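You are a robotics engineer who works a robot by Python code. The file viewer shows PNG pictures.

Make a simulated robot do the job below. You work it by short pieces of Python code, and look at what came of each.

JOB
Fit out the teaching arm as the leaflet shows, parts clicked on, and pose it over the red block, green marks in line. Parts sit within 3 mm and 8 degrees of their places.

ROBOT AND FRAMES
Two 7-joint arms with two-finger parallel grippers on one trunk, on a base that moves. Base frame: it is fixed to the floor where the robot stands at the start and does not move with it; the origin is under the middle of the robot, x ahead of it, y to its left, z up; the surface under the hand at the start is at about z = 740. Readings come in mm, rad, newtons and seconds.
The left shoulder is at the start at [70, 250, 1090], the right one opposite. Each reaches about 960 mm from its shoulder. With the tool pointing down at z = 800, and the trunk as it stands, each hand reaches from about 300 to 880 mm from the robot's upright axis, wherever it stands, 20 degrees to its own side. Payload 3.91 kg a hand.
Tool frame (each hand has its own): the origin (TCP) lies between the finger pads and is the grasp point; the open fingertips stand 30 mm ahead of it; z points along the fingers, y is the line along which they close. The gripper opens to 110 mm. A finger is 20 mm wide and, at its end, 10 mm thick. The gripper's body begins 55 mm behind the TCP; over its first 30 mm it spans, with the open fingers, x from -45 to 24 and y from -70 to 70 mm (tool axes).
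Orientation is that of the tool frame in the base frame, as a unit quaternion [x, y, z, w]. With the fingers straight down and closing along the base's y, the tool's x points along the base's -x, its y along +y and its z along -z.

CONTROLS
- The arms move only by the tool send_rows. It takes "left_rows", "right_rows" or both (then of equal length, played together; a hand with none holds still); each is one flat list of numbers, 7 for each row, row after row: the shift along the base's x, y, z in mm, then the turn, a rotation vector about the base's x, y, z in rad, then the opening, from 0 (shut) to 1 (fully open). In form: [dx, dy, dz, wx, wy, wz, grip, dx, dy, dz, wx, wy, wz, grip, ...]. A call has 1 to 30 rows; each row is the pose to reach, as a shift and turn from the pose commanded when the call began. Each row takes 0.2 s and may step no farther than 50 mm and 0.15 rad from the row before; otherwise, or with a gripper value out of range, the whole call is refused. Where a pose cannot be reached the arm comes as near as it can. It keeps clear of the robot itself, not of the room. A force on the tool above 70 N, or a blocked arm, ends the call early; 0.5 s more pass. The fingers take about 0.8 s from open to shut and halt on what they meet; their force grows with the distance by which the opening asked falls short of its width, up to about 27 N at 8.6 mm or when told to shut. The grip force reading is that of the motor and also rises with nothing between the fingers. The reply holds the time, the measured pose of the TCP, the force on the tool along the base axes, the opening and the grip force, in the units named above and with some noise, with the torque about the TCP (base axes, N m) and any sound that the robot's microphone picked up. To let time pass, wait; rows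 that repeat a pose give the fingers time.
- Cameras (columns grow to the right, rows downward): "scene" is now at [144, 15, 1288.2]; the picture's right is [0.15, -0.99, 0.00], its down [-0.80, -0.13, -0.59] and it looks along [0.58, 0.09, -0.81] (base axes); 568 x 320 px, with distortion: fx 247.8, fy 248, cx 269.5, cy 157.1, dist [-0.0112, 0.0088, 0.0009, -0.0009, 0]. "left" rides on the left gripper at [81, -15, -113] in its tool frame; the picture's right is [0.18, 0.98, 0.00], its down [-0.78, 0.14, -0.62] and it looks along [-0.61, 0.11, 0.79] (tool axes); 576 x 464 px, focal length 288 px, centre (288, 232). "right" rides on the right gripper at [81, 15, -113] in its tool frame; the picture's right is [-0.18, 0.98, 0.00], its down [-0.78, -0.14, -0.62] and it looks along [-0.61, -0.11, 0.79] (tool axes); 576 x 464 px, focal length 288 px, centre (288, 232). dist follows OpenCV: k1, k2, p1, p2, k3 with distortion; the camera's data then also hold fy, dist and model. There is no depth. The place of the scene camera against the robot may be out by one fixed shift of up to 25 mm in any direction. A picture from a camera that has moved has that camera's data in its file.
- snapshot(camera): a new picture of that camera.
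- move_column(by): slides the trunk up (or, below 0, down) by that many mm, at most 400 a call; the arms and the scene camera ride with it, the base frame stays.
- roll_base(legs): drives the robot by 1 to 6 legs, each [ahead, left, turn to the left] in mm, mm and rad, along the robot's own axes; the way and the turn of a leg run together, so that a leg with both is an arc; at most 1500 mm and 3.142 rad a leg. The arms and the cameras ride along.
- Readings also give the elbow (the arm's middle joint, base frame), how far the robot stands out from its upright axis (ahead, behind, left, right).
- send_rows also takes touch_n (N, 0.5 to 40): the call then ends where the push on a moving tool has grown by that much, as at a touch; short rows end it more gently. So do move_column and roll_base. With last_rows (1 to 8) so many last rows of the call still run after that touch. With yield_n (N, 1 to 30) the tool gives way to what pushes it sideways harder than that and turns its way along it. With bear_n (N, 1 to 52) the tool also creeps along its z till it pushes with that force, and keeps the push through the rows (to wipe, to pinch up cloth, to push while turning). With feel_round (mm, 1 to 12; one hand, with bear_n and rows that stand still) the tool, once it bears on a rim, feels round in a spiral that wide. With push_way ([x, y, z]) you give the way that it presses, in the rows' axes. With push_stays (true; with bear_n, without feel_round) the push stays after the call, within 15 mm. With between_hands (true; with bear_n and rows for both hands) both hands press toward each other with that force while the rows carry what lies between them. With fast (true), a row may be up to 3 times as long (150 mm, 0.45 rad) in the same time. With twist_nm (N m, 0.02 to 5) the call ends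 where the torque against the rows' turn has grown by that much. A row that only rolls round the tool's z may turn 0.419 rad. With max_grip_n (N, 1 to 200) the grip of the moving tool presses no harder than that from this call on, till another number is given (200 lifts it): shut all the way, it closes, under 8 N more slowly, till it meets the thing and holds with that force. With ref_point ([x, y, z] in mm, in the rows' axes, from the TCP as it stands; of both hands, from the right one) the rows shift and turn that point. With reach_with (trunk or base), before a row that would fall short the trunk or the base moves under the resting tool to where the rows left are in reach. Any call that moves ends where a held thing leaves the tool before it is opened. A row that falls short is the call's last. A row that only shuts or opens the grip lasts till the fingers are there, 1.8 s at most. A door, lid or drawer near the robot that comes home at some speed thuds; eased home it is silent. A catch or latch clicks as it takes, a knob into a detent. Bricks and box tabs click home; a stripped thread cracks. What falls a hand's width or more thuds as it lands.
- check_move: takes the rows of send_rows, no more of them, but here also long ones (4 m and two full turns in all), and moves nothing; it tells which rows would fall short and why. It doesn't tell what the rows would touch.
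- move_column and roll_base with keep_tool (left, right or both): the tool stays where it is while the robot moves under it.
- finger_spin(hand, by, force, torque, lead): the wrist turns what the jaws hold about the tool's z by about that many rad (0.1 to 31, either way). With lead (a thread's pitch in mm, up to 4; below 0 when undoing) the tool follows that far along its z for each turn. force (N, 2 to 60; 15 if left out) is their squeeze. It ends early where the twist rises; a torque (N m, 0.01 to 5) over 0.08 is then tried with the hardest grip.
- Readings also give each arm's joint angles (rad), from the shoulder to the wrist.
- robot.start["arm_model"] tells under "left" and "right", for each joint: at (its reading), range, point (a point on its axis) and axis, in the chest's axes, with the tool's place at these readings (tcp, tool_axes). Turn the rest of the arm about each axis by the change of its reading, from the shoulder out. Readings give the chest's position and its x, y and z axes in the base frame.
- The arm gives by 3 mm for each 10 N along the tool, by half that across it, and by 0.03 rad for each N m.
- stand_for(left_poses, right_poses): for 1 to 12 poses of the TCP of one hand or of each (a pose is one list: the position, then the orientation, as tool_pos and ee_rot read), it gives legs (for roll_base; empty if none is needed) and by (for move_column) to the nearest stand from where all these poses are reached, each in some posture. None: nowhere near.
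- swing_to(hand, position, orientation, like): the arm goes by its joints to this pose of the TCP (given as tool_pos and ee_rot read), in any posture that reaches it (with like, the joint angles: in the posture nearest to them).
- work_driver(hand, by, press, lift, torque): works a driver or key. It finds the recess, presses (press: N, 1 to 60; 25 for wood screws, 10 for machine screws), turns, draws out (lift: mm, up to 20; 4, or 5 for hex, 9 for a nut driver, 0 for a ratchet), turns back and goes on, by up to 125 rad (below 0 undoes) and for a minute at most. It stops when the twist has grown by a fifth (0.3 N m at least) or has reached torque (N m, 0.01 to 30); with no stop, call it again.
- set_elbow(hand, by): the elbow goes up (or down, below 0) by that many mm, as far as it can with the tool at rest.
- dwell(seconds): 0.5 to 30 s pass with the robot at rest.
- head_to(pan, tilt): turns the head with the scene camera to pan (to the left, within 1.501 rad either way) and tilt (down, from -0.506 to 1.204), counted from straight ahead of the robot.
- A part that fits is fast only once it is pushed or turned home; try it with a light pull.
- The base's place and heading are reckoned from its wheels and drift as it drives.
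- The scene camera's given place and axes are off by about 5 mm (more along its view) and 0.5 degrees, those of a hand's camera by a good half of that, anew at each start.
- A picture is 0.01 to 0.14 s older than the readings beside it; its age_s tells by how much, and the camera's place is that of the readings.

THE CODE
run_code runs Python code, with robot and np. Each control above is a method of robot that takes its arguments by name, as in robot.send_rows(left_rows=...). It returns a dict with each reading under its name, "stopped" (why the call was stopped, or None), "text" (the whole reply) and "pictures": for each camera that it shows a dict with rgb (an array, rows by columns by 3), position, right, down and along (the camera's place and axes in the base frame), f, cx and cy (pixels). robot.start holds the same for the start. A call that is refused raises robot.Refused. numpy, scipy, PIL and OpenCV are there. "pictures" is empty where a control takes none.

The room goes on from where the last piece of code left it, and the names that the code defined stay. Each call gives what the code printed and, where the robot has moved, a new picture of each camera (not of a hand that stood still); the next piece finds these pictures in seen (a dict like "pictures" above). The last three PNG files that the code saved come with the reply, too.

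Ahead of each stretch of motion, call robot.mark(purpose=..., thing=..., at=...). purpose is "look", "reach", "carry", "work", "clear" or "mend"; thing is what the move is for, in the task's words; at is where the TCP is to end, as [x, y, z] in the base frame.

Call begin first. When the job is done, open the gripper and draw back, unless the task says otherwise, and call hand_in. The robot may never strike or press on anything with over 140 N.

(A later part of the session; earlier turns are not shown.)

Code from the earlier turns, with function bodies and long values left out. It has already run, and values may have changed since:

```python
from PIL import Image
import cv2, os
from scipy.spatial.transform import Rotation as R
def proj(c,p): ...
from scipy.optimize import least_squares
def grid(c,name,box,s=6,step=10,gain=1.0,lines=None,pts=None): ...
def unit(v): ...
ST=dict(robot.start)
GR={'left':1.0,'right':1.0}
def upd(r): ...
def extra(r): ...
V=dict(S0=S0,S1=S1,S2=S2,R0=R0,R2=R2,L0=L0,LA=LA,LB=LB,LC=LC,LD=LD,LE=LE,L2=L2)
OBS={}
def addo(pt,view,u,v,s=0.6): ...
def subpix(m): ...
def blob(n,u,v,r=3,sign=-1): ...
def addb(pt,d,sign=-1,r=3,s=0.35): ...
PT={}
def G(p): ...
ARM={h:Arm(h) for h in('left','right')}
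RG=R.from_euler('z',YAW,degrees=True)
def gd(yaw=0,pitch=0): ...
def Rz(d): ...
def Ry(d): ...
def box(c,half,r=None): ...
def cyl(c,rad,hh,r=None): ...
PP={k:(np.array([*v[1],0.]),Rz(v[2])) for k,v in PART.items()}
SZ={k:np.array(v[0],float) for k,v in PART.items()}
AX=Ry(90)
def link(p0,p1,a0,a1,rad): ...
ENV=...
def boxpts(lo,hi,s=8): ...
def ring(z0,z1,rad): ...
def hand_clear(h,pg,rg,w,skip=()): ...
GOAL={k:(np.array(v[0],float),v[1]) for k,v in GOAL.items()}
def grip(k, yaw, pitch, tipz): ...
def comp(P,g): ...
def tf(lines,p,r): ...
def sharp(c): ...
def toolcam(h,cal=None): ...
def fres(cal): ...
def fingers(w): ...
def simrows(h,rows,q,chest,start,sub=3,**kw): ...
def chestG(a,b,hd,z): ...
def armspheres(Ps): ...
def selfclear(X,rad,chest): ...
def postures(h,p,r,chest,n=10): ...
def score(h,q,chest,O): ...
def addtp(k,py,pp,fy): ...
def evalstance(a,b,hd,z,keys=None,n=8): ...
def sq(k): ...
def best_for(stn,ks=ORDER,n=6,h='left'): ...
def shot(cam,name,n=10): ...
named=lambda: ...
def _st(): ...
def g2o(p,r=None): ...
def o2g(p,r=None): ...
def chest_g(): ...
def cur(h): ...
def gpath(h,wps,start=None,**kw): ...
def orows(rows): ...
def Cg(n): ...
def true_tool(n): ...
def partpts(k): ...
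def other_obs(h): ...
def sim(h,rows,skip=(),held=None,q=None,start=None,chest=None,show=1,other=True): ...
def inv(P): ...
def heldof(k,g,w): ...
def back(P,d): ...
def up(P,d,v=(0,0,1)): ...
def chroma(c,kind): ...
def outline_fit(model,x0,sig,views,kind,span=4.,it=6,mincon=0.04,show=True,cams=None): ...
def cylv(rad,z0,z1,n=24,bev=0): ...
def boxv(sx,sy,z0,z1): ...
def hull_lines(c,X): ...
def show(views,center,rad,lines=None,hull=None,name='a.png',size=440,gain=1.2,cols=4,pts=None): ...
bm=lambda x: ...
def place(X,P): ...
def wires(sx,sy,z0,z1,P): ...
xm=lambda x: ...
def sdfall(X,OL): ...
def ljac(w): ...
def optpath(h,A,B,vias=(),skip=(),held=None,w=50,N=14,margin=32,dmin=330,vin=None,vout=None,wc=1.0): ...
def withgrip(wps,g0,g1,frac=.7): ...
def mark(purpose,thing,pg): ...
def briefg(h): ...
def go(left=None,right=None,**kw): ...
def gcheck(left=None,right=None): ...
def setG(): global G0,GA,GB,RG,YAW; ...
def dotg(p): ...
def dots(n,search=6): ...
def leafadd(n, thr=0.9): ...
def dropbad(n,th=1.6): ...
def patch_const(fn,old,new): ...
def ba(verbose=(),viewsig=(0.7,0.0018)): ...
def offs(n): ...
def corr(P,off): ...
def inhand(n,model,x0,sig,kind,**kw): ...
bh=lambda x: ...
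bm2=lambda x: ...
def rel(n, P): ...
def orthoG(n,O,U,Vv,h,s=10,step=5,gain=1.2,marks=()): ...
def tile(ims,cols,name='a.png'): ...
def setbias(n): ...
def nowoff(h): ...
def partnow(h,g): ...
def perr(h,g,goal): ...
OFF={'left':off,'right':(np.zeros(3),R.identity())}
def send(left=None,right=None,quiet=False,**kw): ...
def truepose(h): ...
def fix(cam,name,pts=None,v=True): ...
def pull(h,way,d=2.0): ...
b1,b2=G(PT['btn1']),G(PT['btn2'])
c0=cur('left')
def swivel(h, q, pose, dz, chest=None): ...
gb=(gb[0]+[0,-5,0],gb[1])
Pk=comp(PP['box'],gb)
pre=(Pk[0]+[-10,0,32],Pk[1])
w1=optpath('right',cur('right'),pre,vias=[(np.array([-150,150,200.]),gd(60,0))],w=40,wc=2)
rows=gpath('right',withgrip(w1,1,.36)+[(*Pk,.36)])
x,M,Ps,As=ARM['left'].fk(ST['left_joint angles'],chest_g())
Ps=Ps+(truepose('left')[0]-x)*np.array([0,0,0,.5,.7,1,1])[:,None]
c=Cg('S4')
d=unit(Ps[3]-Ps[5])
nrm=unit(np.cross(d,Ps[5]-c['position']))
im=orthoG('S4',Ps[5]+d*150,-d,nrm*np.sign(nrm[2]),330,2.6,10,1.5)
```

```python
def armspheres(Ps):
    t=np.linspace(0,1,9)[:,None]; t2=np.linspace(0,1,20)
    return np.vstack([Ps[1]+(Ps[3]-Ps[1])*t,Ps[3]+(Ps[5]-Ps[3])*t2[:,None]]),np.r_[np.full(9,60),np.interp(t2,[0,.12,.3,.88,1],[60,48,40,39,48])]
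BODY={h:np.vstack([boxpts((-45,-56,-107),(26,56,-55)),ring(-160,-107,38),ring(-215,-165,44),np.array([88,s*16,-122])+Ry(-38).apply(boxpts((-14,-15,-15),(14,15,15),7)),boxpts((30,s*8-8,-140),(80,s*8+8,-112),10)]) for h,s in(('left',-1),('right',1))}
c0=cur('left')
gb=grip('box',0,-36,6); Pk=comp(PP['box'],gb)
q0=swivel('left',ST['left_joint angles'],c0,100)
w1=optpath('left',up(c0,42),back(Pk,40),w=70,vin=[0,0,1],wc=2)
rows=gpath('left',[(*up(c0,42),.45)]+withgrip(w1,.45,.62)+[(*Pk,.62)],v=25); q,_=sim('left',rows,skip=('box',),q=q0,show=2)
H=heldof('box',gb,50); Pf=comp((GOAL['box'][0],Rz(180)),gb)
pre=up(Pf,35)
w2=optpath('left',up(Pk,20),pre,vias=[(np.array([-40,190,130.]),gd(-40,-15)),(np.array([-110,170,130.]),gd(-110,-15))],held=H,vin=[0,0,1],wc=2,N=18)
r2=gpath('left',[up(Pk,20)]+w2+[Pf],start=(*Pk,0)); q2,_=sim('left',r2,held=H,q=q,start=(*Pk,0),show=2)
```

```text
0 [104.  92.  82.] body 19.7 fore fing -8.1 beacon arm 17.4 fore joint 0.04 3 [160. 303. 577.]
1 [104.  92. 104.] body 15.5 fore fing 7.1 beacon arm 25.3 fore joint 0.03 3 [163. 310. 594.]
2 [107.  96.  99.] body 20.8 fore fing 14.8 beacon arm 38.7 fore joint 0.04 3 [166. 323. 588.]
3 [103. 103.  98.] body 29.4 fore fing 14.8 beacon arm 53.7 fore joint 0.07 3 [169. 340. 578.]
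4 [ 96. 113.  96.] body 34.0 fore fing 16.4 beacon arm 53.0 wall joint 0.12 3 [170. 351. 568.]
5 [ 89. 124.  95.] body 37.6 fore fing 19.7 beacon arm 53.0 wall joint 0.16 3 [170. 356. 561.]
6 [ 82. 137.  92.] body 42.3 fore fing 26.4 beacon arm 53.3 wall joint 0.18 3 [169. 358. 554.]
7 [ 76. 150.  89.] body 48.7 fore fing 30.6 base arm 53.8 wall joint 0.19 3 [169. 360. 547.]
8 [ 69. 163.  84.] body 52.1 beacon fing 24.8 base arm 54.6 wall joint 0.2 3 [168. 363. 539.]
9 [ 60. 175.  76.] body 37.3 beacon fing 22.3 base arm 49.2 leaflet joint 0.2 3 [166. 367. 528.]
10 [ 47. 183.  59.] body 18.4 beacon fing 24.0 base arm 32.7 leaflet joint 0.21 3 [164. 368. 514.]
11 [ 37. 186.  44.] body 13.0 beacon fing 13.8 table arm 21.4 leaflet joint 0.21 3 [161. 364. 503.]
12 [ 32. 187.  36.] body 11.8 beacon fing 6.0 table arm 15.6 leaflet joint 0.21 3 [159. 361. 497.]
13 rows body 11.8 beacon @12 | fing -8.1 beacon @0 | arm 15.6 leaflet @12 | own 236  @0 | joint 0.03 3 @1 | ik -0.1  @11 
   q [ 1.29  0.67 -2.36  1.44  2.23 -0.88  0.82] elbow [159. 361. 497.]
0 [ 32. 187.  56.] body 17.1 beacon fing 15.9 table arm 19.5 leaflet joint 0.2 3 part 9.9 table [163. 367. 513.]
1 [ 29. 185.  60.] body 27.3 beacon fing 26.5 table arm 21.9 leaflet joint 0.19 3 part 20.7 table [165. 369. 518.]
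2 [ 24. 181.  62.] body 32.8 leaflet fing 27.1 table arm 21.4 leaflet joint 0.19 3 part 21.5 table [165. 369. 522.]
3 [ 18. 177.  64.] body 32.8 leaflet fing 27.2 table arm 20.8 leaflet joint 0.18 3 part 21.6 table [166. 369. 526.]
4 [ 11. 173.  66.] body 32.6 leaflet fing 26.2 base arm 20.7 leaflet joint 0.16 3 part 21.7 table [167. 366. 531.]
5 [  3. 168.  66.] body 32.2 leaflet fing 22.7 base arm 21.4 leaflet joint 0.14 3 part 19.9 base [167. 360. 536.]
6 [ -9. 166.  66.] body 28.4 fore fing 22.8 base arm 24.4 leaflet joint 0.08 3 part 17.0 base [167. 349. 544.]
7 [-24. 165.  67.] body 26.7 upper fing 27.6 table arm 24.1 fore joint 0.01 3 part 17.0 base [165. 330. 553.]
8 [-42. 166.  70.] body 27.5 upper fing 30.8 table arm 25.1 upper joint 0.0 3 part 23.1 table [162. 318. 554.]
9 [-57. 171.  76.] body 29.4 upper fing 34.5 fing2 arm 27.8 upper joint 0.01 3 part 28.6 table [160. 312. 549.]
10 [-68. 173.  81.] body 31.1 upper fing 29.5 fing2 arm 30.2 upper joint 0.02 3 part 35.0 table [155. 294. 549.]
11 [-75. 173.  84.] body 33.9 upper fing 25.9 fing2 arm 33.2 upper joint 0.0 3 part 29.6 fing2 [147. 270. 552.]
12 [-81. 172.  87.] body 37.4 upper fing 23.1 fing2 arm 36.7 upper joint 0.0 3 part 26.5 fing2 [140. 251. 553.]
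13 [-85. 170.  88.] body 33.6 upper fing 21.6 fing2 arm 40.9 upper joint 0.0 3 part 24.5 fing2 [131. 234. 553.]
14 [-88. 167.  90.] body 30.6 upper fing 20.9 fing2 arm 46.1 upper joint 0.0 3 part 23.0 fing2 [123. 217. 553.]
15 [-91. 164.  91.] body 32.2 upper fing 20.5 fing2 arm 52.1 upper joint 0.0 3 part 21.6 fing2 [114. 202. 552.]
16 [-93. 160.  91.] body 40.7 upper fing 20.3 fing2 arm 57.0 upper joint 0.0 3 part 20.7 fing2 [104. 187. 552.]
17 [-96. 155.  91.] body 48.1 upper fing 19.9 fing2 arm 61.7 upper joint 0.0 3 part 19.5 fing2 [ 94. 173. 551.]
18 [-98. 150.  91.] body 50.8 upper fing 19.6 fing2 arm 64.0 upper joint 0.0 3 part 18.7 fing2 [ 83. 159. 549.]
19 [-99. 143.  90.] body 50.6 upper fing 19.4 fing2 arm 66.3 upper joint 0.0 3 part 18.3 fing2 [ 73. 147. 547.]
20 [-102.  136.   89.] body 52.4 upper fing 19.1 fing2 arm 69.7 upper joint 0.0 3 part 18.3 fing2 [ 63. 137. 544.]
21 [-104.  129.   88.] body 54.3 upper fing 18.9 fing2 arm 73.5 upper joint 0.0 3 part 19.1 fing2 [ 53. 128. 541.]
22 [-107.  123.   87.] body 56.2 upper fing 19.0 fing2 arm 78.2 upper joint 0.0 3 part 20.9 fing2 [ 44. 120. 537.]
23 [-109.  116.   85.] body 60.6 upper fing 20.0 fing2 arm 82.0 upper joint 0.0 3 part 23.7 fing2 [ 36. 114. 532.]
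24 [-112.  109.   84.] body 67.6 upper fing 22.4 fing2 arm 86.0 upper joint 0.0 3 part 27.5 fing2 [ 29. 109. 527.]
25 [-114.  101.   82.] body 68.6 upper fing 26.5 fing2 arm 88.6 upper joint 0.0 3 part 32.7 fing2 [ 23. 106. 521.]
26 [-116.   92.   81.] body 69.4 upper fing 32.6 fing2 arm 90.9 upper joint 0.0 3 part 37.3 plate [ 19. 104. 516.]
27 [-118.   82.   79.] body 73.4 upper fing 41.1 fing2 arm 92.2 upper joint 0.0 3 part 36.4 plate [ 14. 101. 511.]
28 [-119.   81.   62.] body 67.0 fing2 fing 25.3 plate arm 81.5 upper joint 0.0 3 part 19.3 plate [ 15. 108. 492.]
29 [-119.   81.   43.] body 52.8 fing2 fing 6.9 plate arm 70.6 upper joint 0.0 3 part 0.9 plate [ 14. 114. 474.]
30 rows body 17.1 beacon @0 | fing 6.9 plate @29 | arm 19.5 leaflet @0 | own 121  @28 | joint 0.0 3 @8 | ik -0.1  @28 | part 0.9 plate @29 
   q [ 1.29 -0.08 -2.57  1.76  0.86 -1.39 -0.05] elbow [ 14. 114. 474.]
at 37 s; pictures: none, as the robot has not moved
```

```python
def motorfit(k,views,pitch,z,cams=None,P0=None,free=False):
    P0=P0 or PP[k]; cs=cams or {n:Cg(n) for n in views}; loc=np.array([[0,0,0]]+[[x*.5,y*.5,0] for x in(-1,1) for y in(-1,1)]); ob=[]
    for n,c in cs.items():
        for i,l in enumerate(loc):
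            X=place(l*pitch+[0,0,z],P0); u,v=proj(c,X); sc=c['f']/((X-c['position'])@c['along'])
            if not(4<u<572 and 4<v<255): continue
            u2,v2=blob(n,u,v,(5.5 if i==0 else 2.2)*sc+1,-1)
            if np.hypot(u2-u,v2-v)<2.5*sc+1: ob.append((n,i,u2,v2))
    def mk(x): return (P0[0]+x[:3],R.from_rotvec(x[3:6])*P0[1])
    sg=np.array([5,5,5,.1,.1,.1,2] if free else [5,5,2,1e-4,1e-4,.1,2])
    f=lambda x:np.r_[np.concatenate([(proj(cs[n],place(loc[i]*(pitch+x[6])+[0,0,z],mk(x)))-[u,v])/.3 for n,i,u,v in ob]),x/sg]
    s=least_squares(f,np.zeros(7),loss='soft_l1',x_scale=sg); P=mk(s.x)
    print(k,len(ob),'dots, med %.2f px'%(np.median(np.abs(s.fun[:-7]))*.3),P[0].round(1),np.degrees(P[1].as_rotvec()).round(1),'pitch %.1f'%(pitch+s.x[6])); return P
for k,vs,pi_,z in(('motorB',['R0','LE','L2','L3','L6','L7'],31,42),('motorA',['R0','LE','L2','R2'],31,42),('small1',['R0','L2','L3','L6','L7'],22,34)):
    P_=motorfit(k,vs,pi_,z); PP[k]=(P_[0]*[1,1,0],P_[1])
show(['L6','L7','R0','LE'],PP['motorB'][0]+[0,0,21],45,lines=wires(42,42,0,42,PP['motorB']))
gm=grip('motorB',-90,25,12); Pk=comp(PP['motorB'],gm); c0=cur('left'); c1=(c0[0],c0[1],.45)
w1=optpath('left',up(c0,42),back(Pk,45),w=62,vin=[0,0,1],vout=Pk[1].apply([0,0,1]),wc=2)
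rows=gpath('left',[(*up(c0,42),.45)]+withgrip(w1,.45,.54)+[(*Pk,.54)],v=30,start=c1); q,_=sim('left',rows,skip=('motorB',),show=2)
H=heldof('motorB',gm,42); Pf=comp(GOAL['motorB'],gm); pre=(Pf[0]+[0,22,26],Pf[1])
w2=optpath('left',up(Pk,45),pre,held=H,vin=[0,0,1],wc=2,N=18)
r2=gpath('left',[up(Pk,45)]+w2+[up(Pf,12),Pf],start=(*Pk,0),v=30); q2,_=sim('left',r2,held=H,q=q,start=(*Pk,0),show=2)
```

```text
motorB 24 dots, med 0.10 px [215.8 188.   -0.9] [ 0.  0. 32.] pitch 32.0
motorA 14 dots, med 0.20 px [223.9 291.2  -0.3] [  0.   -0.  -25.8] pitch 32.6
small1 21 dots, med 0.06 px [152.3 194.4  -1.1] [ 0.   0.  -0.8] pitch 22.1
0 [104.  92.  84.] body 19.7 fore fing 9.4 beacon arm 17.6 fore joint 0.65 3 [157. 405. 480.]
1 [104.  92. 105.] body 15.4 fore fing 10.5 beacon arm 26.5 fore joint 0.65 3 [160. 412. 491.]
2 [117.  97. 106.] body 24.0 fore fing 18.1 beacon arm 45.7 fore joint 0.66 3 [161. 431. 495.]
3 [137. 103. 108.] body 34.4 leaflet fing 20.7 beacon arm 58.9 leaflet joint 0.67 3 [161. 445. 500.]
4 [163. 117. 104.] body 31.7 leaflet fing 20.7 beacon arm 52.9 wall joint 0.68 3 [160. 456. 501.]
5 [175. 143. 100.] body 27.6 leaflet fing 25.1 beacon arm 47.2 wall joint 0.67 3 [158. 477. 506.]
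6 [180. 172.  99.] body 31.4 leaflet fing 40.0 small1 arm 39.0 leaflet joint 0.65 3 [154. 505. 512.]
7 [190. 195.  95.] body 27.3 wall fing 31.1 small1 arm 23.4 leaflet joint 0.65 3 [147. 531. 514.]
8 [199. 207.  89.] body 18.1 leaflet fing 23.9 small1 arm 14.8 leaflet joint 0.66 3 [139. 548. 509.]
9 [205. 208.  77.] body 11.7 leaflet fing 12.8 small1 arm 13.5 leaflet joint 0.7 3 [136. 550. 498.]
10 [210. 200.  56.] body 16.3 wall fing 7.7 small1 arm 18.3 leaflet joint 0.73 3 [137. 534. 484.]
11 [212. 194.  43.] body 14.0 wall fing 5.7 small1 arm 22.8 leaflet joint 0.73 3 [138. 524. 476.]
12 rows body 11.7 leaflet @9 | fing 5.7 small1 @11 | arm 13.5 leaflet @9 | own 246  @0 | joint 0.65 3 @0 | ik -0.1  @11 
   q [ 0.97  1.05 -1.84  1.58  0.7  -0.47  0.89] elbow [138. 524. 476.]
0 [212. 194.  63.] body 14.0 wall fing 16.3 small1 arm 23.1 leaflet joint 0.72 3 part 9.8 table [139. 532. 487.]
1 [212. 194.  88.] body 14.0 wall fing 22.5 small1 arm 18.0 leaflet joint 0.72 3 part 18.5 small1 [140. 542. 501.]
2 [203. 193.  93.] body 16.6 wall fing 29.1 small1 arm 19.8 leaflet joint 0.66 3 part 18.7 small1 [143. 540. 511.]
3 [192. 191.  97.] body 23.5 wall fing 30.8 small1 arm 23.5 leaflet joint 0.59 3 part 19.2 small1 [147. 535. 520.]
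4 [182. 188. 100.] body 31.2 wall fing 34.4 small1 arm 28.3 leaflet joint 0.54 3 part 21.9 small1 [150. 529. 527.]
5 [172. 184. 102.] body 36.3 wall fing 37.9 small1 arm 34.4 leaflet joint 0.53 3 part 23.4 small1 [152. 523. 528.]
6 [162. 180. 103.] body 40.4 wall fing 34.5 small1 arm 40.3 wall joint 0.54 3 part 22.3 small1 [153. 518. 525.]
7 [150. 175. 103.] body 35.0 wall fing 31.1 small1 arm 35.6 wall joint 0.57 3 part 21.6 small1 [154. 510. 519.]
8 [136. 170. 103.] body 31.0 wall fing 30.5 small1 arm 32.9 wall joint 0.6 3 part 21.5 small1 [155. 500. 512.]
9 [112. 165. 105.] body 34.9 wall fing 32.0 small1 arm 37.1 wall joint 0.62 3 part 23.7 small1 [156. 490. 508.]
10 [ 85. 163. 114.] body 22.8 leaflet fing 40.8 beacon arm 26.3 leaflet joint 0.56 3 part 36.4 beacon [159. 489. 519.]
11 [ 64. 163. 122.] body -3.0 leaflet fing 46.3 beacon arm 13.6 leaflet joint 0.48 3 part 44.9 beacon [162. 487. 532.]
12 [ 46. 164. 130.] body -2.9 leaflet fing 57.3 leaflet arm 14.6 leaflet joint 0.43 3 part 46.7 box [164. 481. 539.]
13 [ 24. 165. 137.] body 28.0 leaflet fing 52.2 leaflet arm 31.2 leaflet joint 0.43 3 part 49.2 box [164. 478. 536.]
14 [  0. 164. 141.] body 31.0 upper fing 54.3 leaflet arm 59.3 wall joint 0.39 4 part 52.7 box [163. 471. 522.]
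15 [ -8. 153. 132.] body 33.6 upper fing 63.4 leaflet arm 61.4 wall joint 0.39 4 part 46.8 base [160. 469. 507.]
16 [ -4. 138. 120.] body 32.8 upper fing 52.2 base arm 62.2 leaflet joint 0.41 4 part 35.4 base [158. 469. 499.]
17 [  0. 113. 108.] body 21.9 upper fing 36.5 base arm 47.3 leaflet joint 0.47 4 part 24.5 base [158. 454. 491.]
18 [ 0. 98. 95.] body 14.0 upper fing 24.0 base arm 36.7 upper joint 0.49 3 part 12.0 base [156. 437. 482.]
19 [ 0. 98. 85.] body 16.6 upper fing 13.5 base arm 34.4 upper joint 0.5 3 part 1.5 base [154. 435. 475.]
20 rows body -3.0 leaflet @11 | fing 13.5 base @19 | arm 13.6 leaflet @11 | own 251  @19 | joint 0.39 4 @14 | ik -0.0  @0 | part 1.5 base @19 
   q [ 1.14  0.84 -2.07  1.93  0.5  -0.64  0.88] elbow [154. 435. 475.]
at 37 s; pictures: a.png
```

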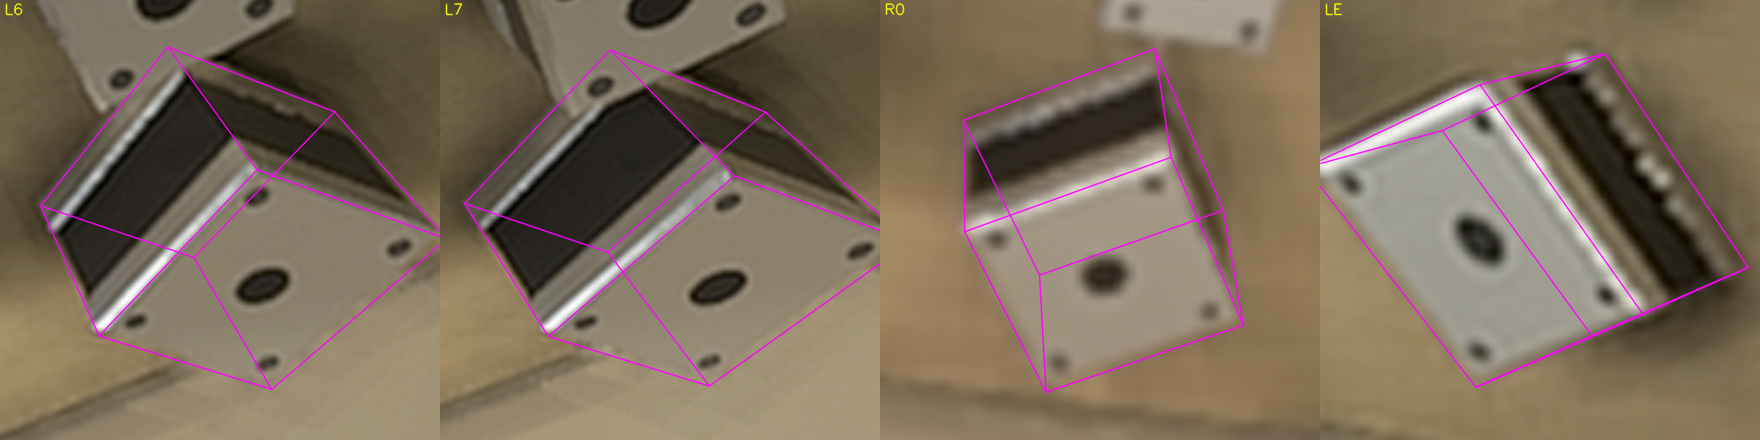

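```python
TZ=1.0
ENV['table']=[box([35,200,TZ-20],[243,508,20])]
for k in PP:
    if k!='beacon': PP[k]=(np.array([*PP[k][0][:2],TZ]),PP[k][1])
SZ['motorA'][2]=SZ['motorB'][2]=40;SZ['small1'][2]=SZ['small2'][2]=32
gm=grip('motorB',-90,25,12); Pk=comp(PP['motorB'],gm)
preB=(Pk[0]+[-4,-2,42],Pk[1])
w1=optpath('left',up(c0,42),preB,w=56,vin=[0,0,1],wc=3,N=20)
rowsB=gpath('left',[(*up(c0,42),.45)]+withgrip(w1,.45,.49),v=30,start=c1); q,_=sim('left',rowsB,skip=('motorB',))
r1=gpath('left',[(*Pk,.49)],v=20,start=rowsB[-1]); q,_=sim('left',r1,skip=('motorB',),q=q,start=rowsB[-1])
H=heldof('motorB',gm,42); Pf=comp(GOAL['motorB'],gm); pre=(Pf[0]+[0,22,26],Pf[1])
viasB=[(np.array([150,165,105.]),gd(-25,10)),(np.array([45,170,110.]),gd(-25,5)),(np.array([-35,160,120.]),gd(-65,15))]
w2=optpath('left',up(Pk,45),pre,vias=viasB,held=H,vin=[0,0,1],wc=2,N=34)
r2=gpath('left',[up(Pk,45)]+w2,start=(*Pk,0),v=30); q2,_=sim('left',r2,held=H,q=q,start=(*Pk,0),show=2)
```

```text
11 rows body 14.7 leaflet @10 | fing 9.4 beacon @0 | arm 13.9 leaflet @10 | own 246  @0 | joint 0.64 3 @7 | ik -0.0  @0 
   q [ 1.04  1.11 -1.84  1.69  0.74 -0.54  0.86] elbow [139. 541. 499.]
4 rows body 14.0 leaflet @0 | fing 8.4 small1 @3 | arm 14.8 leaflet @0 | own 260  @3 | joint 0.73 3 @0 | ik -0.1  @2 
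   q [ 0.97  1.05 -1.84  1.58  0.7  -0.47  0.89] elbow [138. 525. 476.]
0 [212. 194.  65.] body 14.2 wall fing 16.6 small1 arm 22.4 leaflet joint 0.72 3 part 10.4 table [139. 533. 488.]
1 [212. 194.  89.] body 14.2 wall fing 23.6 small1 arm 17.7 leaflet joint 0.72 3 part 18.5 small1 [140. 543. 502.]
2 [198. 186.  94.] body 18.6 wall fing 29.9 small1 arm 18.3 leaflet joint 0.65 3 part 18.9 small1 [147. 528. 510.]
3 [186. 169.  95.] body 26.8 wall fing 32.3 small1 arm 24.4 leaflet joint 0.62 3 part 20.0 small1 [154. 502. 512.]
4 [182. 149.  91.] body 29.9 leaflet fing 39.5 small1 arm 42.6 leaflet joint 0.62 3 part 21.2 small1 [160. 468. 507.]
5 [177. 137.  92.] body 27.1 leaflet fing 38.1 beacon arm 55.2 wall joint 0.62 3 part 19.9 purple [162. 446. 505.]
6 [163. 134.  98.] body 32.1 leaflet fing 27.6 beacon arm 59.9 wall joint 0.62 3 part 23.7 purple [163. 436. 506.]
7 [136. 143. 106.] body 28.0 leaflet fing 20.7 beacon arm 53.8 leaflet joint 0.59 3 part 24.1 beacon [164. 440. 510.]
8 [109. 153. 103.] body 30.9 leaflet fing 19.9 beacon arm 37.3 leaflet joint 0.56 3 part 21.6 beacon [162. 446. 507.]
9 [ 88. 164.  99.] body 26.9 leaflet fing 32.3 beacon arm 26.0 leaflet joint 0.54 3 part 26.7 small1 [161. 457. 504.]
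10 [ 76. 168.  97.] body 27.4 leaflet fing 33.2 box arm 24.5 leaflet joint 0.51 3 part 25.0 box [160. 463. 504.]
11 [ 64. 166. 101.] body 28.1 leaflet fing 30.4 box arm 26.8 leaflet joint 0.49 3 part 22.9 box [160. 465. 507.]
12 [ 48. 163. 106.] body 30.7 upper fing 32.2 box arm 32.6 leaflet joint 0.48 3 part 22.1 box [161. 466. 509.]
13 [ 22. 156. 109.] body 32.1 upper fing 37.3 box arm 43.9 leaflet joint 0.47 3 part 24.7 box [160. 461. 504.]
14 [ -1. 149. 111.] body 34.9 upper fing 41.6 box arm 57.8 leaflet joint 0.44 4 part 24.5 base [157. 462. 491.]
15 [-13. 138. 111.] body 36.8 upper fing 42.8 base arm 64.0 leaflet joint 0.43 4 part 24.0 base [153. 467. 482.]
16 [ -6. 127. 110.] body 31.8 upper fing 39.4 base arm 55.0 leaflet joint 0.45 4 part 25.9 base [155. 466. 488.]
17 [  0. 120. 111.] body 27.0 upper fing 39.3 base arm 49.0 leaflet joint 0.48 4 part 27.0 base [157. 462. 494.]
18 rows body 14.2 wall @0 | fing 16.6 small1 @0 | arm 17.7 leaflet @1 | own 255  @6 | joint 0.43 4 @15 | ik -0.0  @0 | part 10.4 table @0 
   q [ 1.18  0.91 -2.08  2.02  0.51 -0.67  0.86] elbow [157. 462. 494.]
at 37 s; pictures: none, as the robot has not moved
```

```python
def C_(h,rows): return [(*corr((p,r),OFF[h]),g_) for p,r,g_ in rows]
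def tcur(h): return (*truepose(h),GR[h])
c0=tcur('left'); c1=(c0[0]-[0,0,2],c0[1],.45)
rows=[c1]+gpath('left',[(*up(c0,42),.45)],start=c1,v=25)
mark('clear','orange beacon',rows[-1][0])
go(left=C_('left',rows))
mark('reach','base motor',Pk[0])
r=robot.set_elbow(hand='left',by=55); upd(r); extra(r); briefg('left')
w1=optpath('left',tcur('left'),preB,w=56,wc=3,N=20)
rowsB=gpath('left',withgrip(w1,.45,.49),v=30,start=tcur('left')); q,wst=sim('left',rowsB,skip=('motorB',))
if min(wst[k][0] for k in('body','fing','arm'))>6:
    go(left=C_('left',rowsB))
    fix('left','L8',dict(mS1=(-1,9),mB=(-1,9)))
    show(['L8'],PP['motorB'][0]+[0,0,21],70,lines=wires(42,42,0,40,PP['motorB']),size=700)
```

```text
left G [103.8  92.9 107.4] -cmd [-0.4  1.2  3. ] drot [2. 1. 0.] F [ 0.1 -0.2 -0.2] T [ 0.   -0.01  0.01] grip 49.4 0.2 t 38.3 
   q [ 1.2   0.81 -1.9   1.72  1.09 -1.    1.05] elb [158. 417. 491.] chest [-447.5  279.8  601.6]
left G [104.   92.9 107.2] -cmd [-0.3  1.1  2.8] drot [2. 1. 0.] F [ 0.   0.8 -0.2] T [0.   0.02 0.01] grip 49.4 0.0 t 39.3 
   q [ 1.43  0.72 -2.22  1.72  1.18 -0.82  1.16] elb [168. 374. 544.] chest [-448.   279.3  598.6]
10 rows body 14.7 leaflet @9 | fing 17.5 beacon @0 | arm 13.9 leaflet @9 | own 250  @0 | joint 0.3 3 @6 | ik -0.0  @0 
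   q [ 1.24  1.08 -2.1   1.7   0.7  -0.48  1.01] elbow [152. 520. 523.]
left G [209.5 190.9  90.1] -cmd [0.3 0.5 1.2] drot [ 2. -2. -3.] F [-1.1 -0.5  0. ] T [ 0.02  0.02 -0.01] grip 53.4 0.1 t 42.4 
   q [ 1.17  1.1  -1.99  1.7   0.74 -0.51  0.92] elb [147. 536. 516.] chest [-447.7  280.4  601.8]
L8 7 rms 0.10 [ 0.7 -1.2  0.2] [0.9 0.  1.2] sd [0.6 0.5 0.6]
((5, array([-1.1,  2.2])), 0) L8 true [209.1 192.6  88.5] true-cmd [-0.2  2.1 -0.1] [ 2.  2. -4.] true-reading [-0.5  1.6 -1.2] [ 0.  4. -1.]
at 42 s; pictures: scene, left, a.png
```

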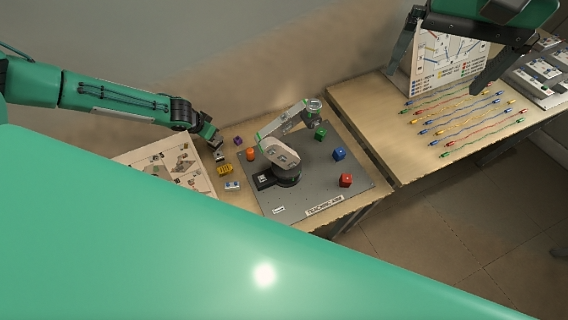

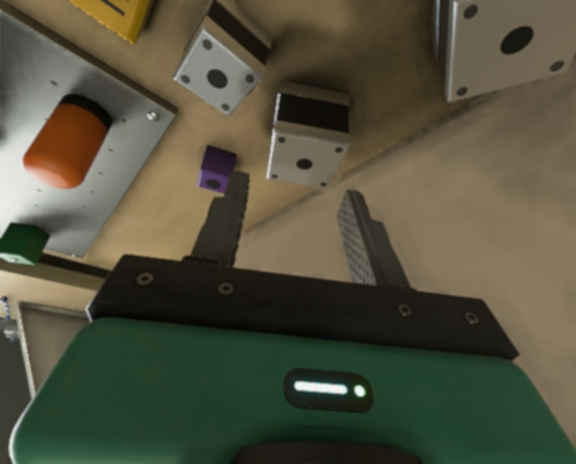

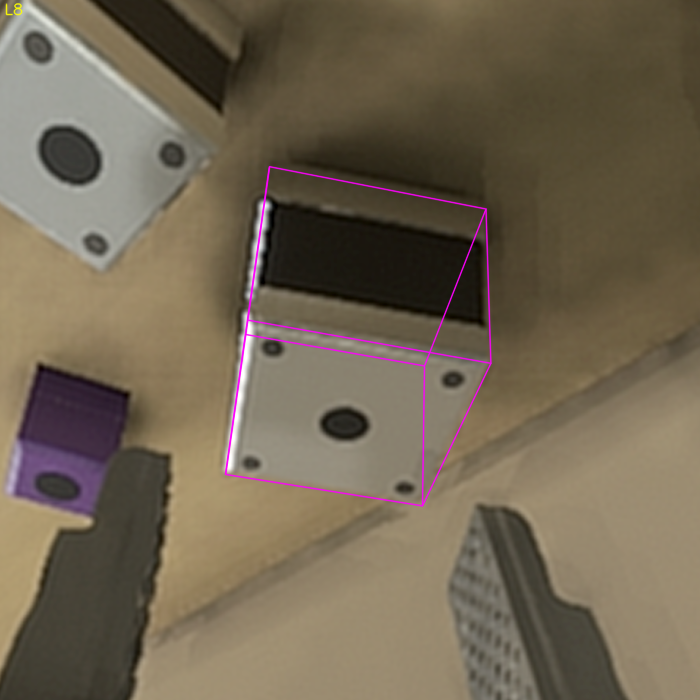

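```python
addb('mA',dict(L8=(517,40,18)));addb('scrBL',dict(L8=(152.5,116,0))); ba(('L8',)); OFF['left']=offs('L8')
P_=motorfit('motorB',['L6','L7','L8'],32,40); PP['motorB']=P_
Pk=comp(PP['motorB'],gm)
rows=gpath('left',[(*Pk,.49)],v=25,start=tcur('left')); sim('left',rows,skip=('motorB',)); rows+=[(*Pk,0.)]
mark('reach','base motor',Pk[0])
go(left=C_('left',rows))
shot('left','L9')
def tcam(n):
    c=dict(V[n]); tc=toolcam(c['cam']); c.update({k:tc[k] for k in('position','right','down','along')}); return c
Hm=motorfit('motorB',None,32,40,cams={'L9':tcam('L9')},P0=inv(gm),free=True); print('nominal',inv(gm)[0],np.degrees(inv(gm)[1].as_rotvec()))
show([tcam('L9')],Hm[0]+Hm[1].apply([0,0,20]),55,lines=wires(42,42,0,40,inv(gm)),size=700)
```

```text
L8 9 rms 0.15 [ 0.6 -1.3  0.3] [ 0.9 -0.   1.2] sd [0.5 0.5 0.5]
L8 true [209.1 192.5  88.5] true-cmd [-0.2  2.1 -0.1] [ 2.  2. -4.] true-reading [-0.5  1.5 -1.3] [ 0.  4. -1.]
motorB 14 dots, med 0.06 px [215.6 187.9   1.2] [ 0.   0.  31.9] pitch 32.0
4 rows body 14.4 wall @3 | fing 8.4 small1 @3 | arm 16.6 leaflet @0 | own 261  @3 | joint 0.57 3 @0 | ik -0.1  @0 
   q [ 1.07  1.03 -1.97  1.58  0.67 -0.44  0.98] elbow [145. 513. 488.]
left G [211.4 192.3  44.6] -cmd [-0.6  0.5 -0.1] drot [-5.  1. -0.] F [-0.8 -0.3  0.6] T [-0.04  0.13  0.03] grip 41.6 27.2 t 44.9 
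   q [ 1.05  1.04 -1.95  1.59  0.65 -0.45  0.99] elb [142. 517. 487.] chest [-447.8  280.3  601.5]
motorB 5 dots, med 0.03 px [11.5  0.4 41.6] [-113.  -113.5   25.8] pitch 32.2
nominal [11.881 -0.    42.363] [-113.444 -113.444   25.15 ]
at 45 s; pictures: scene, left, a.png
```

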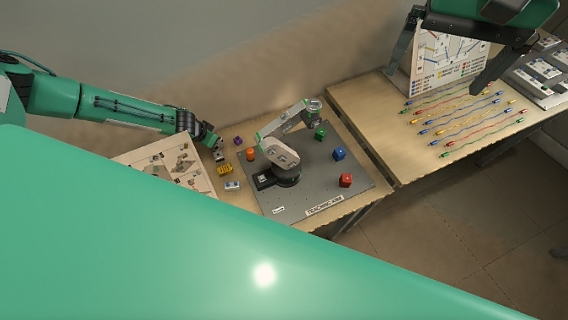

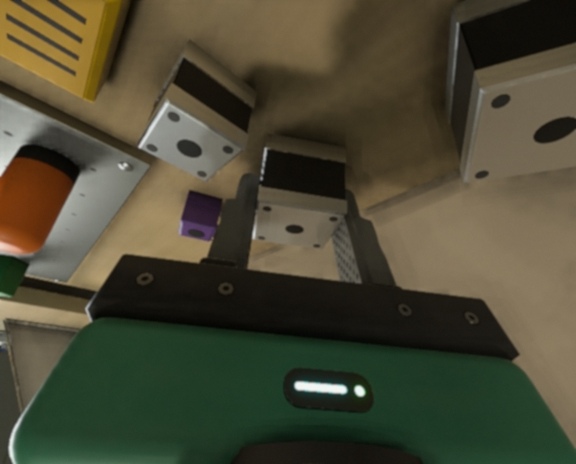

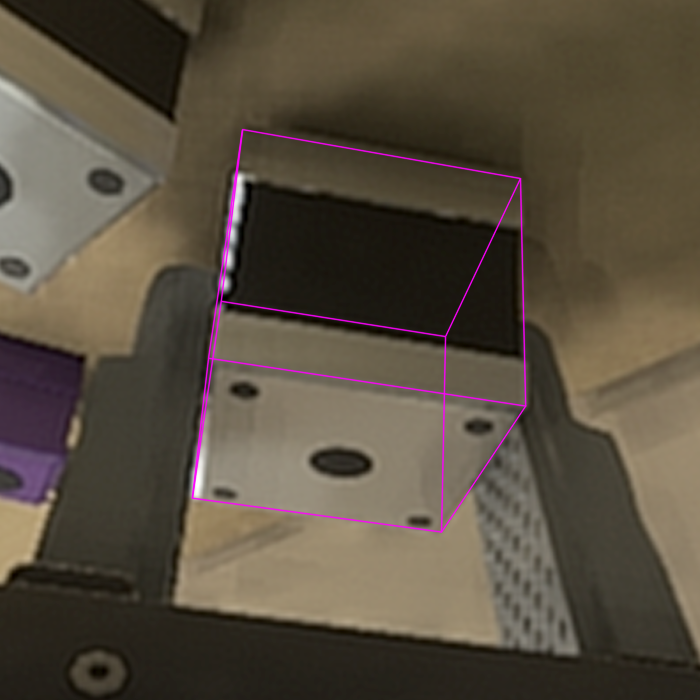

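```python
def carry(h,H,lift,pre,vias=(),N=30,v=30,wc=2,minc=5,vin=None,vout=None,run=True,show=1,margin=32):
    c0=tcur(h); A=(c0[0]+np.array(lift,float),c0[1])
    w2=optpath(h,A,pre,vias=vias,held=H,vin=lift if vin is None else vin,vout=vout,wc=wc,N=N,margin=margin)
    rows=gpath(h,[A]+w2,start=c0,v=v); q,wst=sim(h,rows,held=H,start=c0,show=show)
    ok=min(wst[k][0] for k in('body','fing','arm'))>minc and wst['ik'][0]>-2 and wst['part'][0]>0
    if not ok: print('NOT RUN')
    if ok and run: go(**{h:C_(h,rows)})
    return rows,ok
gm1=inv(((inv(gm)[0]+Hm[0])/2,inv(gm)[1])); H=heldof('motorB',gm1,42); Pf=comp(GOAL['motorB'],gm1)
mark('carry','base motor',Pf[0])
rows,ok=carry('left',H,[0,0,45],(Pf[0]+[0,20,24],Pf[1]),viasB,N=34)
if ok:
    fix('left','L10')
    Hm=motorfit('motorB',None,32,40,cams={'L10':tcam('L10')},P0=inv(gm),free=True)
    grid(sharp(Cg('L10')),'a.png',(0,0,576,300),3,20,pts=[G(PT[p]) for p in PT if not p.startswith('lf_')],lines=wires(16,16,0,8.5,GOAL['motorB']))
```

```text
18 rows body 14.4 wall @0 | fing 16.4 small1 @0 | arm 17.6 leaflet @1 | own 255  @6 | joint 0.31 3 @12 | ik -0.0  @0 | part 11.0 table @0 
   q [ 1.28  0.86 -2.22  2.01  0.46 -0.63  0.99] elbow [164. 437. 512.]
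left G [  0.5 116.3 108.8] -cmd [0.4 0.3 0.2] drot [ 3. -3. -0.] F [-0.5  0.9 -1.2] T [0.02 0.01 0.02] grip 41.6 26.8 t 48.9 
   q [ 1.21  0.9  -2.12  2.02  0.48 -0.67  0.91] elb [158. 451. 502.] chest [-447.   279.6  599.8]
L10 10 rms 0.10 [-0.7 -1.4 -0.3] [ 1.  -0.9  0.1] sd [0.5 0.5 0.5]
((10, array([1.4, 2.3])), 0) L10 true [  0.8 117.4 107.4] true-cmd [ 0.8  1.2 -1.1] [ 4. -0. -0.] true-reading [ 0.4  0.9 -1.2] [1. 3. 0.]
motorB 3 dots, med 0.02 px [11.7  3.1 41. ] [-118.3 -111.7   29.7] pitch 32.5
at 49 s; pictures: scene, left, a.png
```

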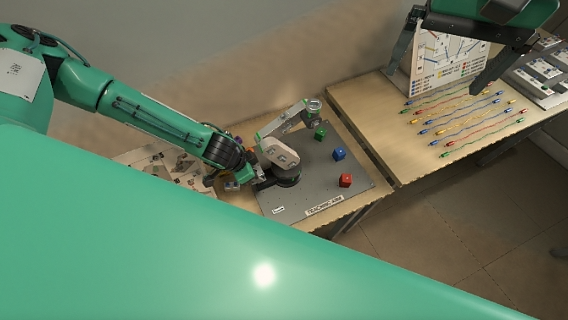

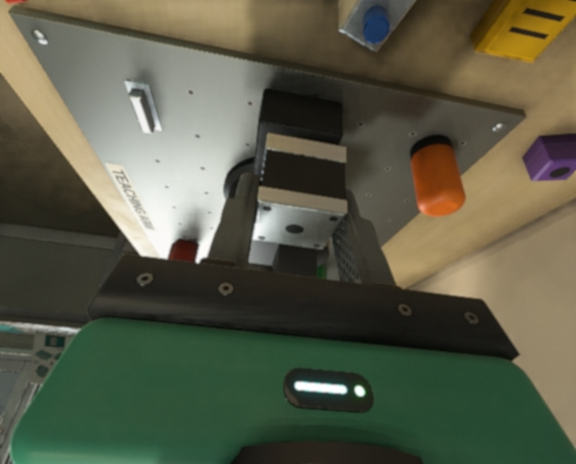

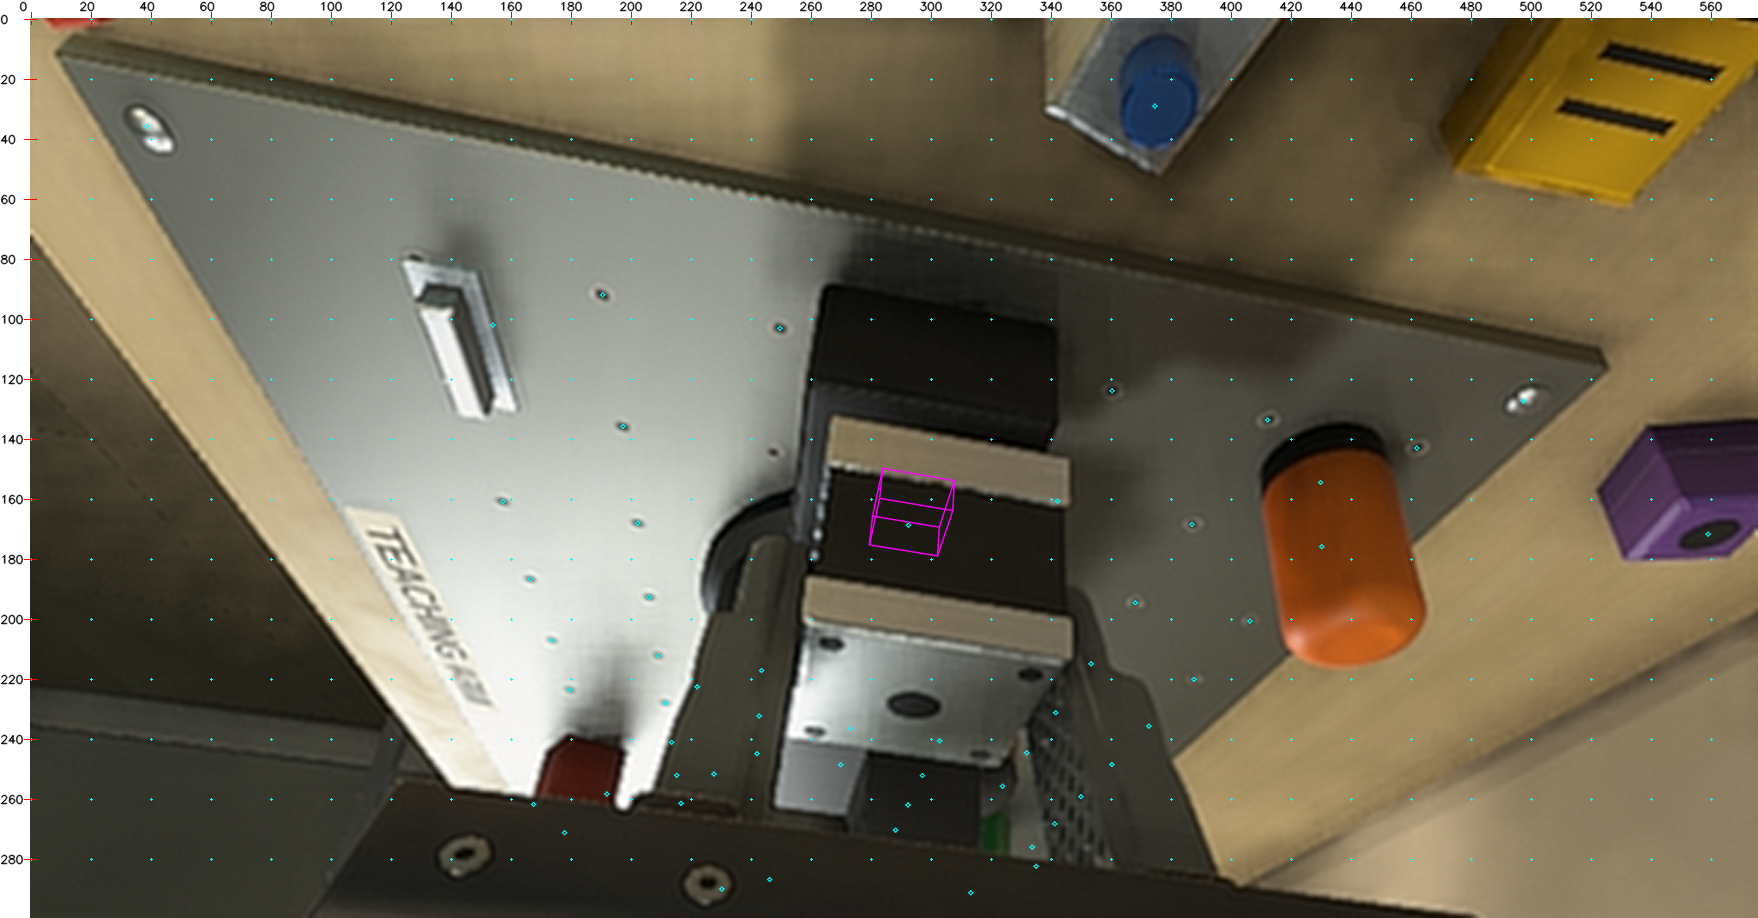

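```python
def along(P,goal,d): return P[0]+goal[1].apply([0,0,d]),P[1]
def press(h,g,goal,thing,touch=12,deep=-4.,approach=True,start=11.5):
    Pf=comp(goal,g)
    if approach:
        c=tcur(h); e=comp(inv(goal),comp(c[:2],inv(g)))[0]; lat=np.hypot(*e[:2])
        wps=[along(Pf,goal,start)] if lat<6 else [(along(Pf,goal,start+5)[0]+goal[1].apply([e[0]*.15,e[1]*.15,0]),Pf[1]),along(Pf,goal,start)]
        go(**{h:C_(h,gpath(h,wps,start=c,v=18))})
    mark('work',thing+' (press onto its stud)',Pf[0])
    rows=[(*along(Pf,goal,z),0.) for z in np.arange(start-2.5,deep-.1,-2.5)]
    r=go(**{h:C_(h,rows)},touch_n=touch); perr(h,g,goal); return r
r=press('left',gm1,GOAL['motorB'],'base motor')
```

```text
left G [ 1.2 98.1 97. ] -cmd [ 2.   1.1 -0.1] drot [-3.  1.  3.] F [-0.7  0.1 -2.5] T [-0.01 -0.03 -0.02] grip 41.6 26.7 t 49.8 
   q [ 1.19  0.84 -2.1   1.97  0.49 -0.65  0.92] elb [158. 435. 487.] chest [-447.2  280.1  599.6]
  >> heard: snap
left G [-0.4 97.9 86.8] -cmd [0.5 0.9 4.7] drot [-1.  2.  4.] F [1.1 0.4 6.6] T [0.2  0.09 0.03] grip 41.6 27.2 t 51.4 
   q [ 1.16  0.83 -2.09  1.94  0.48 -0.64  0.92] elb [155. 432. 480.] chest [-449.1  280.4  601.1]
   part vs seat (seat axes): [-0.  -0.  -3.5] rot [-0.  0.  0.]
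at 51 s; pictures: scene, left
```

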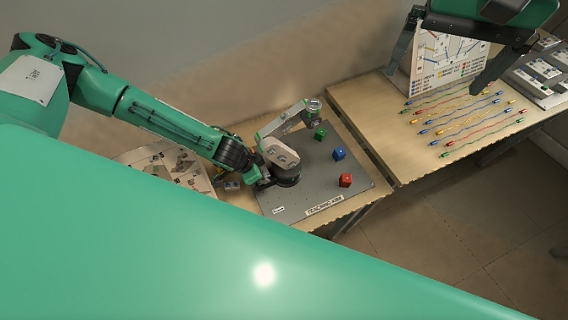

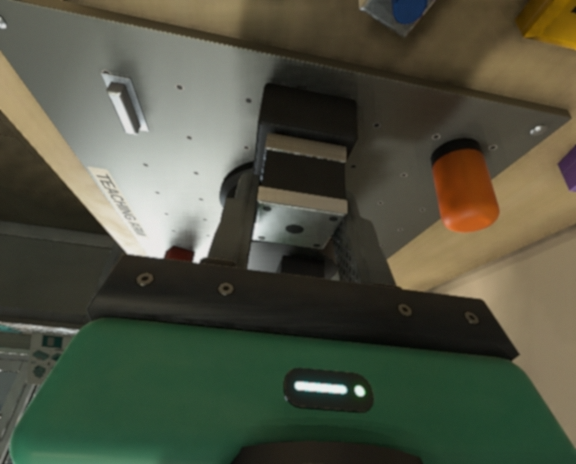

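```python
def pullcheck(h,g,goal,d=2.5):
    Pf=comp(goal,g); go(**{h:C_(h,[(*along(Pf,goal,d),0.)]*4)})
    F=(RG.inv()*_st()[0]).apply(ST[h+'_wrist_force']); print('   force along the stud %.1f'%(F@goal[1].apply([0,0,1])))
pullcheck('left',gm1,GOAL['motorB'],3.0)
PP['motorB']=GOAL['motorB']
addb('btn2',dict(L10=(375.5,28.5,0))); addb('purp',dict(L10=(559.5,172,0)))
for p_ in('mB','st_base','st_beacon'): OBS[p_]={n:o for n,o in OBS[p_].items()}
ba(); b1,b2=G(PT['btn1']),G(PT['btn2']); print(b1,b2)
show(['L10','R0','L3','L4'],PP['box'][0]+[0,0,20],40,lines=wires(22,50,0,29,PP['box']))
c0=tcur('left'); c1=(c0[0]-[0,0,3],c0[1],.5)
gb=grip('box',0,-36,6); Pk=comp(PP['box'],gb); A=(c0[0]+[0,16,32],c0[1])
preK=(Pk[0]+[0,-3,36],Pk[1])
w1=optpath('left',A,preK,vias=[(np.array([-10,160,125.]),gd(-55,10)),(np.array([30,165,100.]),gd(-20,-10))],w=62,vin=[0,1,1],wc=2,N=30)
rows=gpath('left',[(*A,.5)]+withgrip(w1,.5,.58)+[(*Pk,.58)],v=30,start=c1); 
for dz in(0,40,80): q,_=sim('left',rows,skip=('box',),q=swivel('left',ST['left_joint angles'],c0,dz),show=2 if dz==0 else 1)
```

```text
>> heard: pop
left G [-0.4 97.7 89.1] -cmd [0.5 0.7 0.5] drot [-4. -1.  3.] F [-0.2 -0.2 -1.5] T [ 0.03 -0.02  0.01] grip 41.6 27.1 t 52.3 
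   q [ 1.16  0.84 -2.09  1.95  0.48 -0.65  0.92] elb [153. 436. 479.] chest [-448.1  279.3  600.8]
   force along the stud -1.5
[ 27.284 201.45   37.59 ] [ 20.271 176.642  37.168]
0 [ -0. 101. 102.] body 14.0 upper fing 5.9 motorB arm 38.5 upper joint 0.46 3 [158. 437. 491.]
1 [ -0. 119. 122.] body 17.7 upper fing 6.4 motorB arm 50.5 leaflet joint 0.45 3 [160. 459. 504.]
2 [  0. 146. 124.] body 31.8 upper fing 16.7 motorB arm 59.0 leaflet joint 0.41 4 [156. 482. 505.]
3 [  4. 155. 114.] body 32.0 leaflet fing 20.7 motorB arm 57.7 leaflet joint 0.42 4 [159. 469. 508.]
4 [ 10. 160. 105.] body 31.6 leaflet fing 23.7 motorB arm 48.2 leaflet joint 0.4 3 [162. 454. 513.]
5 [ 19. 166.  97.] body 31.8 leaflet fing 28.7 motorB arm 37.8 leaflet joint 0.38 3 [164. 443. 517.]
6 [ 27. 173.  91.] body 31.5 leaflet fing 34.9 motorB arm 30.0 leaflet joint 0.37 3 [165. 436. 519.]
7 [ 32. 177.  88.] body 31.1 upper fing 38.5 cover1 arm 26.0 leaflet joint 0.38 3 [165. 432. 518.]
8 [ 34. 179.  88.] body 32.1 upper fing 37.6 motorB arm 26.6 leaflet joint 0.39 3 [166. 426. 518.]
9 [ 36. 179.  90.] body 32.8 fore fing 34.7 motorB arm 29.4 leaflet joint 0.4 3 [166. 420. 518.]
10 [ 38. 178.  93.] body 33.3 fore fing 31.7 motorB arm 33.0 leaflet joint 0.41 3 [166. 415. 516.]
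11 [ 40. 178.  95.] body 35.4 fore fing 29.5 motorB arm 36.4 fore joint 0.43 3 [165. 412. 515.]
12 [ 41. 178.  97.] body 36.5 leaflet fing 28.0 motorB arm 39.6 leaflet joint 0.44 3 [165. 410. 512.]
13 [ 42. 178.  99.] body 34.3 leaflet fing 26.8 motorB arm 42.0 leaflet joint 0.46 3 [164. 409. 509.]
14 [ 41. 179.  98.] body 32.1 leaflet fing 25.7 motorB arm 42.2 leaflet joint 0.48 3 [163. 409. 504.]
15 [ 38. 180.  91.] body 29.1 leaflet fing 24.2 motorB arm 33.8 leaflet joint 0.49 3 [161. 413. 496.]
16 [ 32. 184.  70.] body 27.0 leaflet fing 25.0 motorB arm 15.0 leaflet joint 0.51 3 [156. 419. 481.]
17 [ 32. 186.  49.] body 18.1 beacon fing 17.4 table arm 6.5 leaflet joint 0.52 3 [152. 413. 468.]
18 [ 32. 187.  37.] body 12.4 beacon fing 6.0 table arm 2.5 leaflet joint 0.52 3 [149. 410. 460.]
19 rows body 12.4 beacon @18 | fing 5.9 motorB @0 | arm 2.5 leaflet @18 | own 245  @18 | joint 0.37 3 @6 | ik -0.1  @0 
   q [ 1.11  0.77 -2.04  1.44  1.98 -1.04  0.93] elbow [149. 410. 460.]
19 rows body 12.4 beacon @18 | fing 5.9 motorB @0 | arm 15.3 leaflet @18 | own 243  @18 | joint 0.0 3 @6 | ik -0.1  @0 
   q [ 1.28  0.67 -2.35  1.44  2.22 -0.89  0.82] elbow [158. 364. 497.]
19 rows body 12.4 beacon @18 | fing 5.9 motorB @0 | arm 15.3 leaflet @18 | own 243  @18 | joint 0.0 3 @1 | ik -0.1  @0 
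   q [ 1.28  0.67 -2.35  1.44  2.22 -0.89  0.82] elbow [158. 364. 497.]
at 52 s; pictures: scene, left, a.png
```

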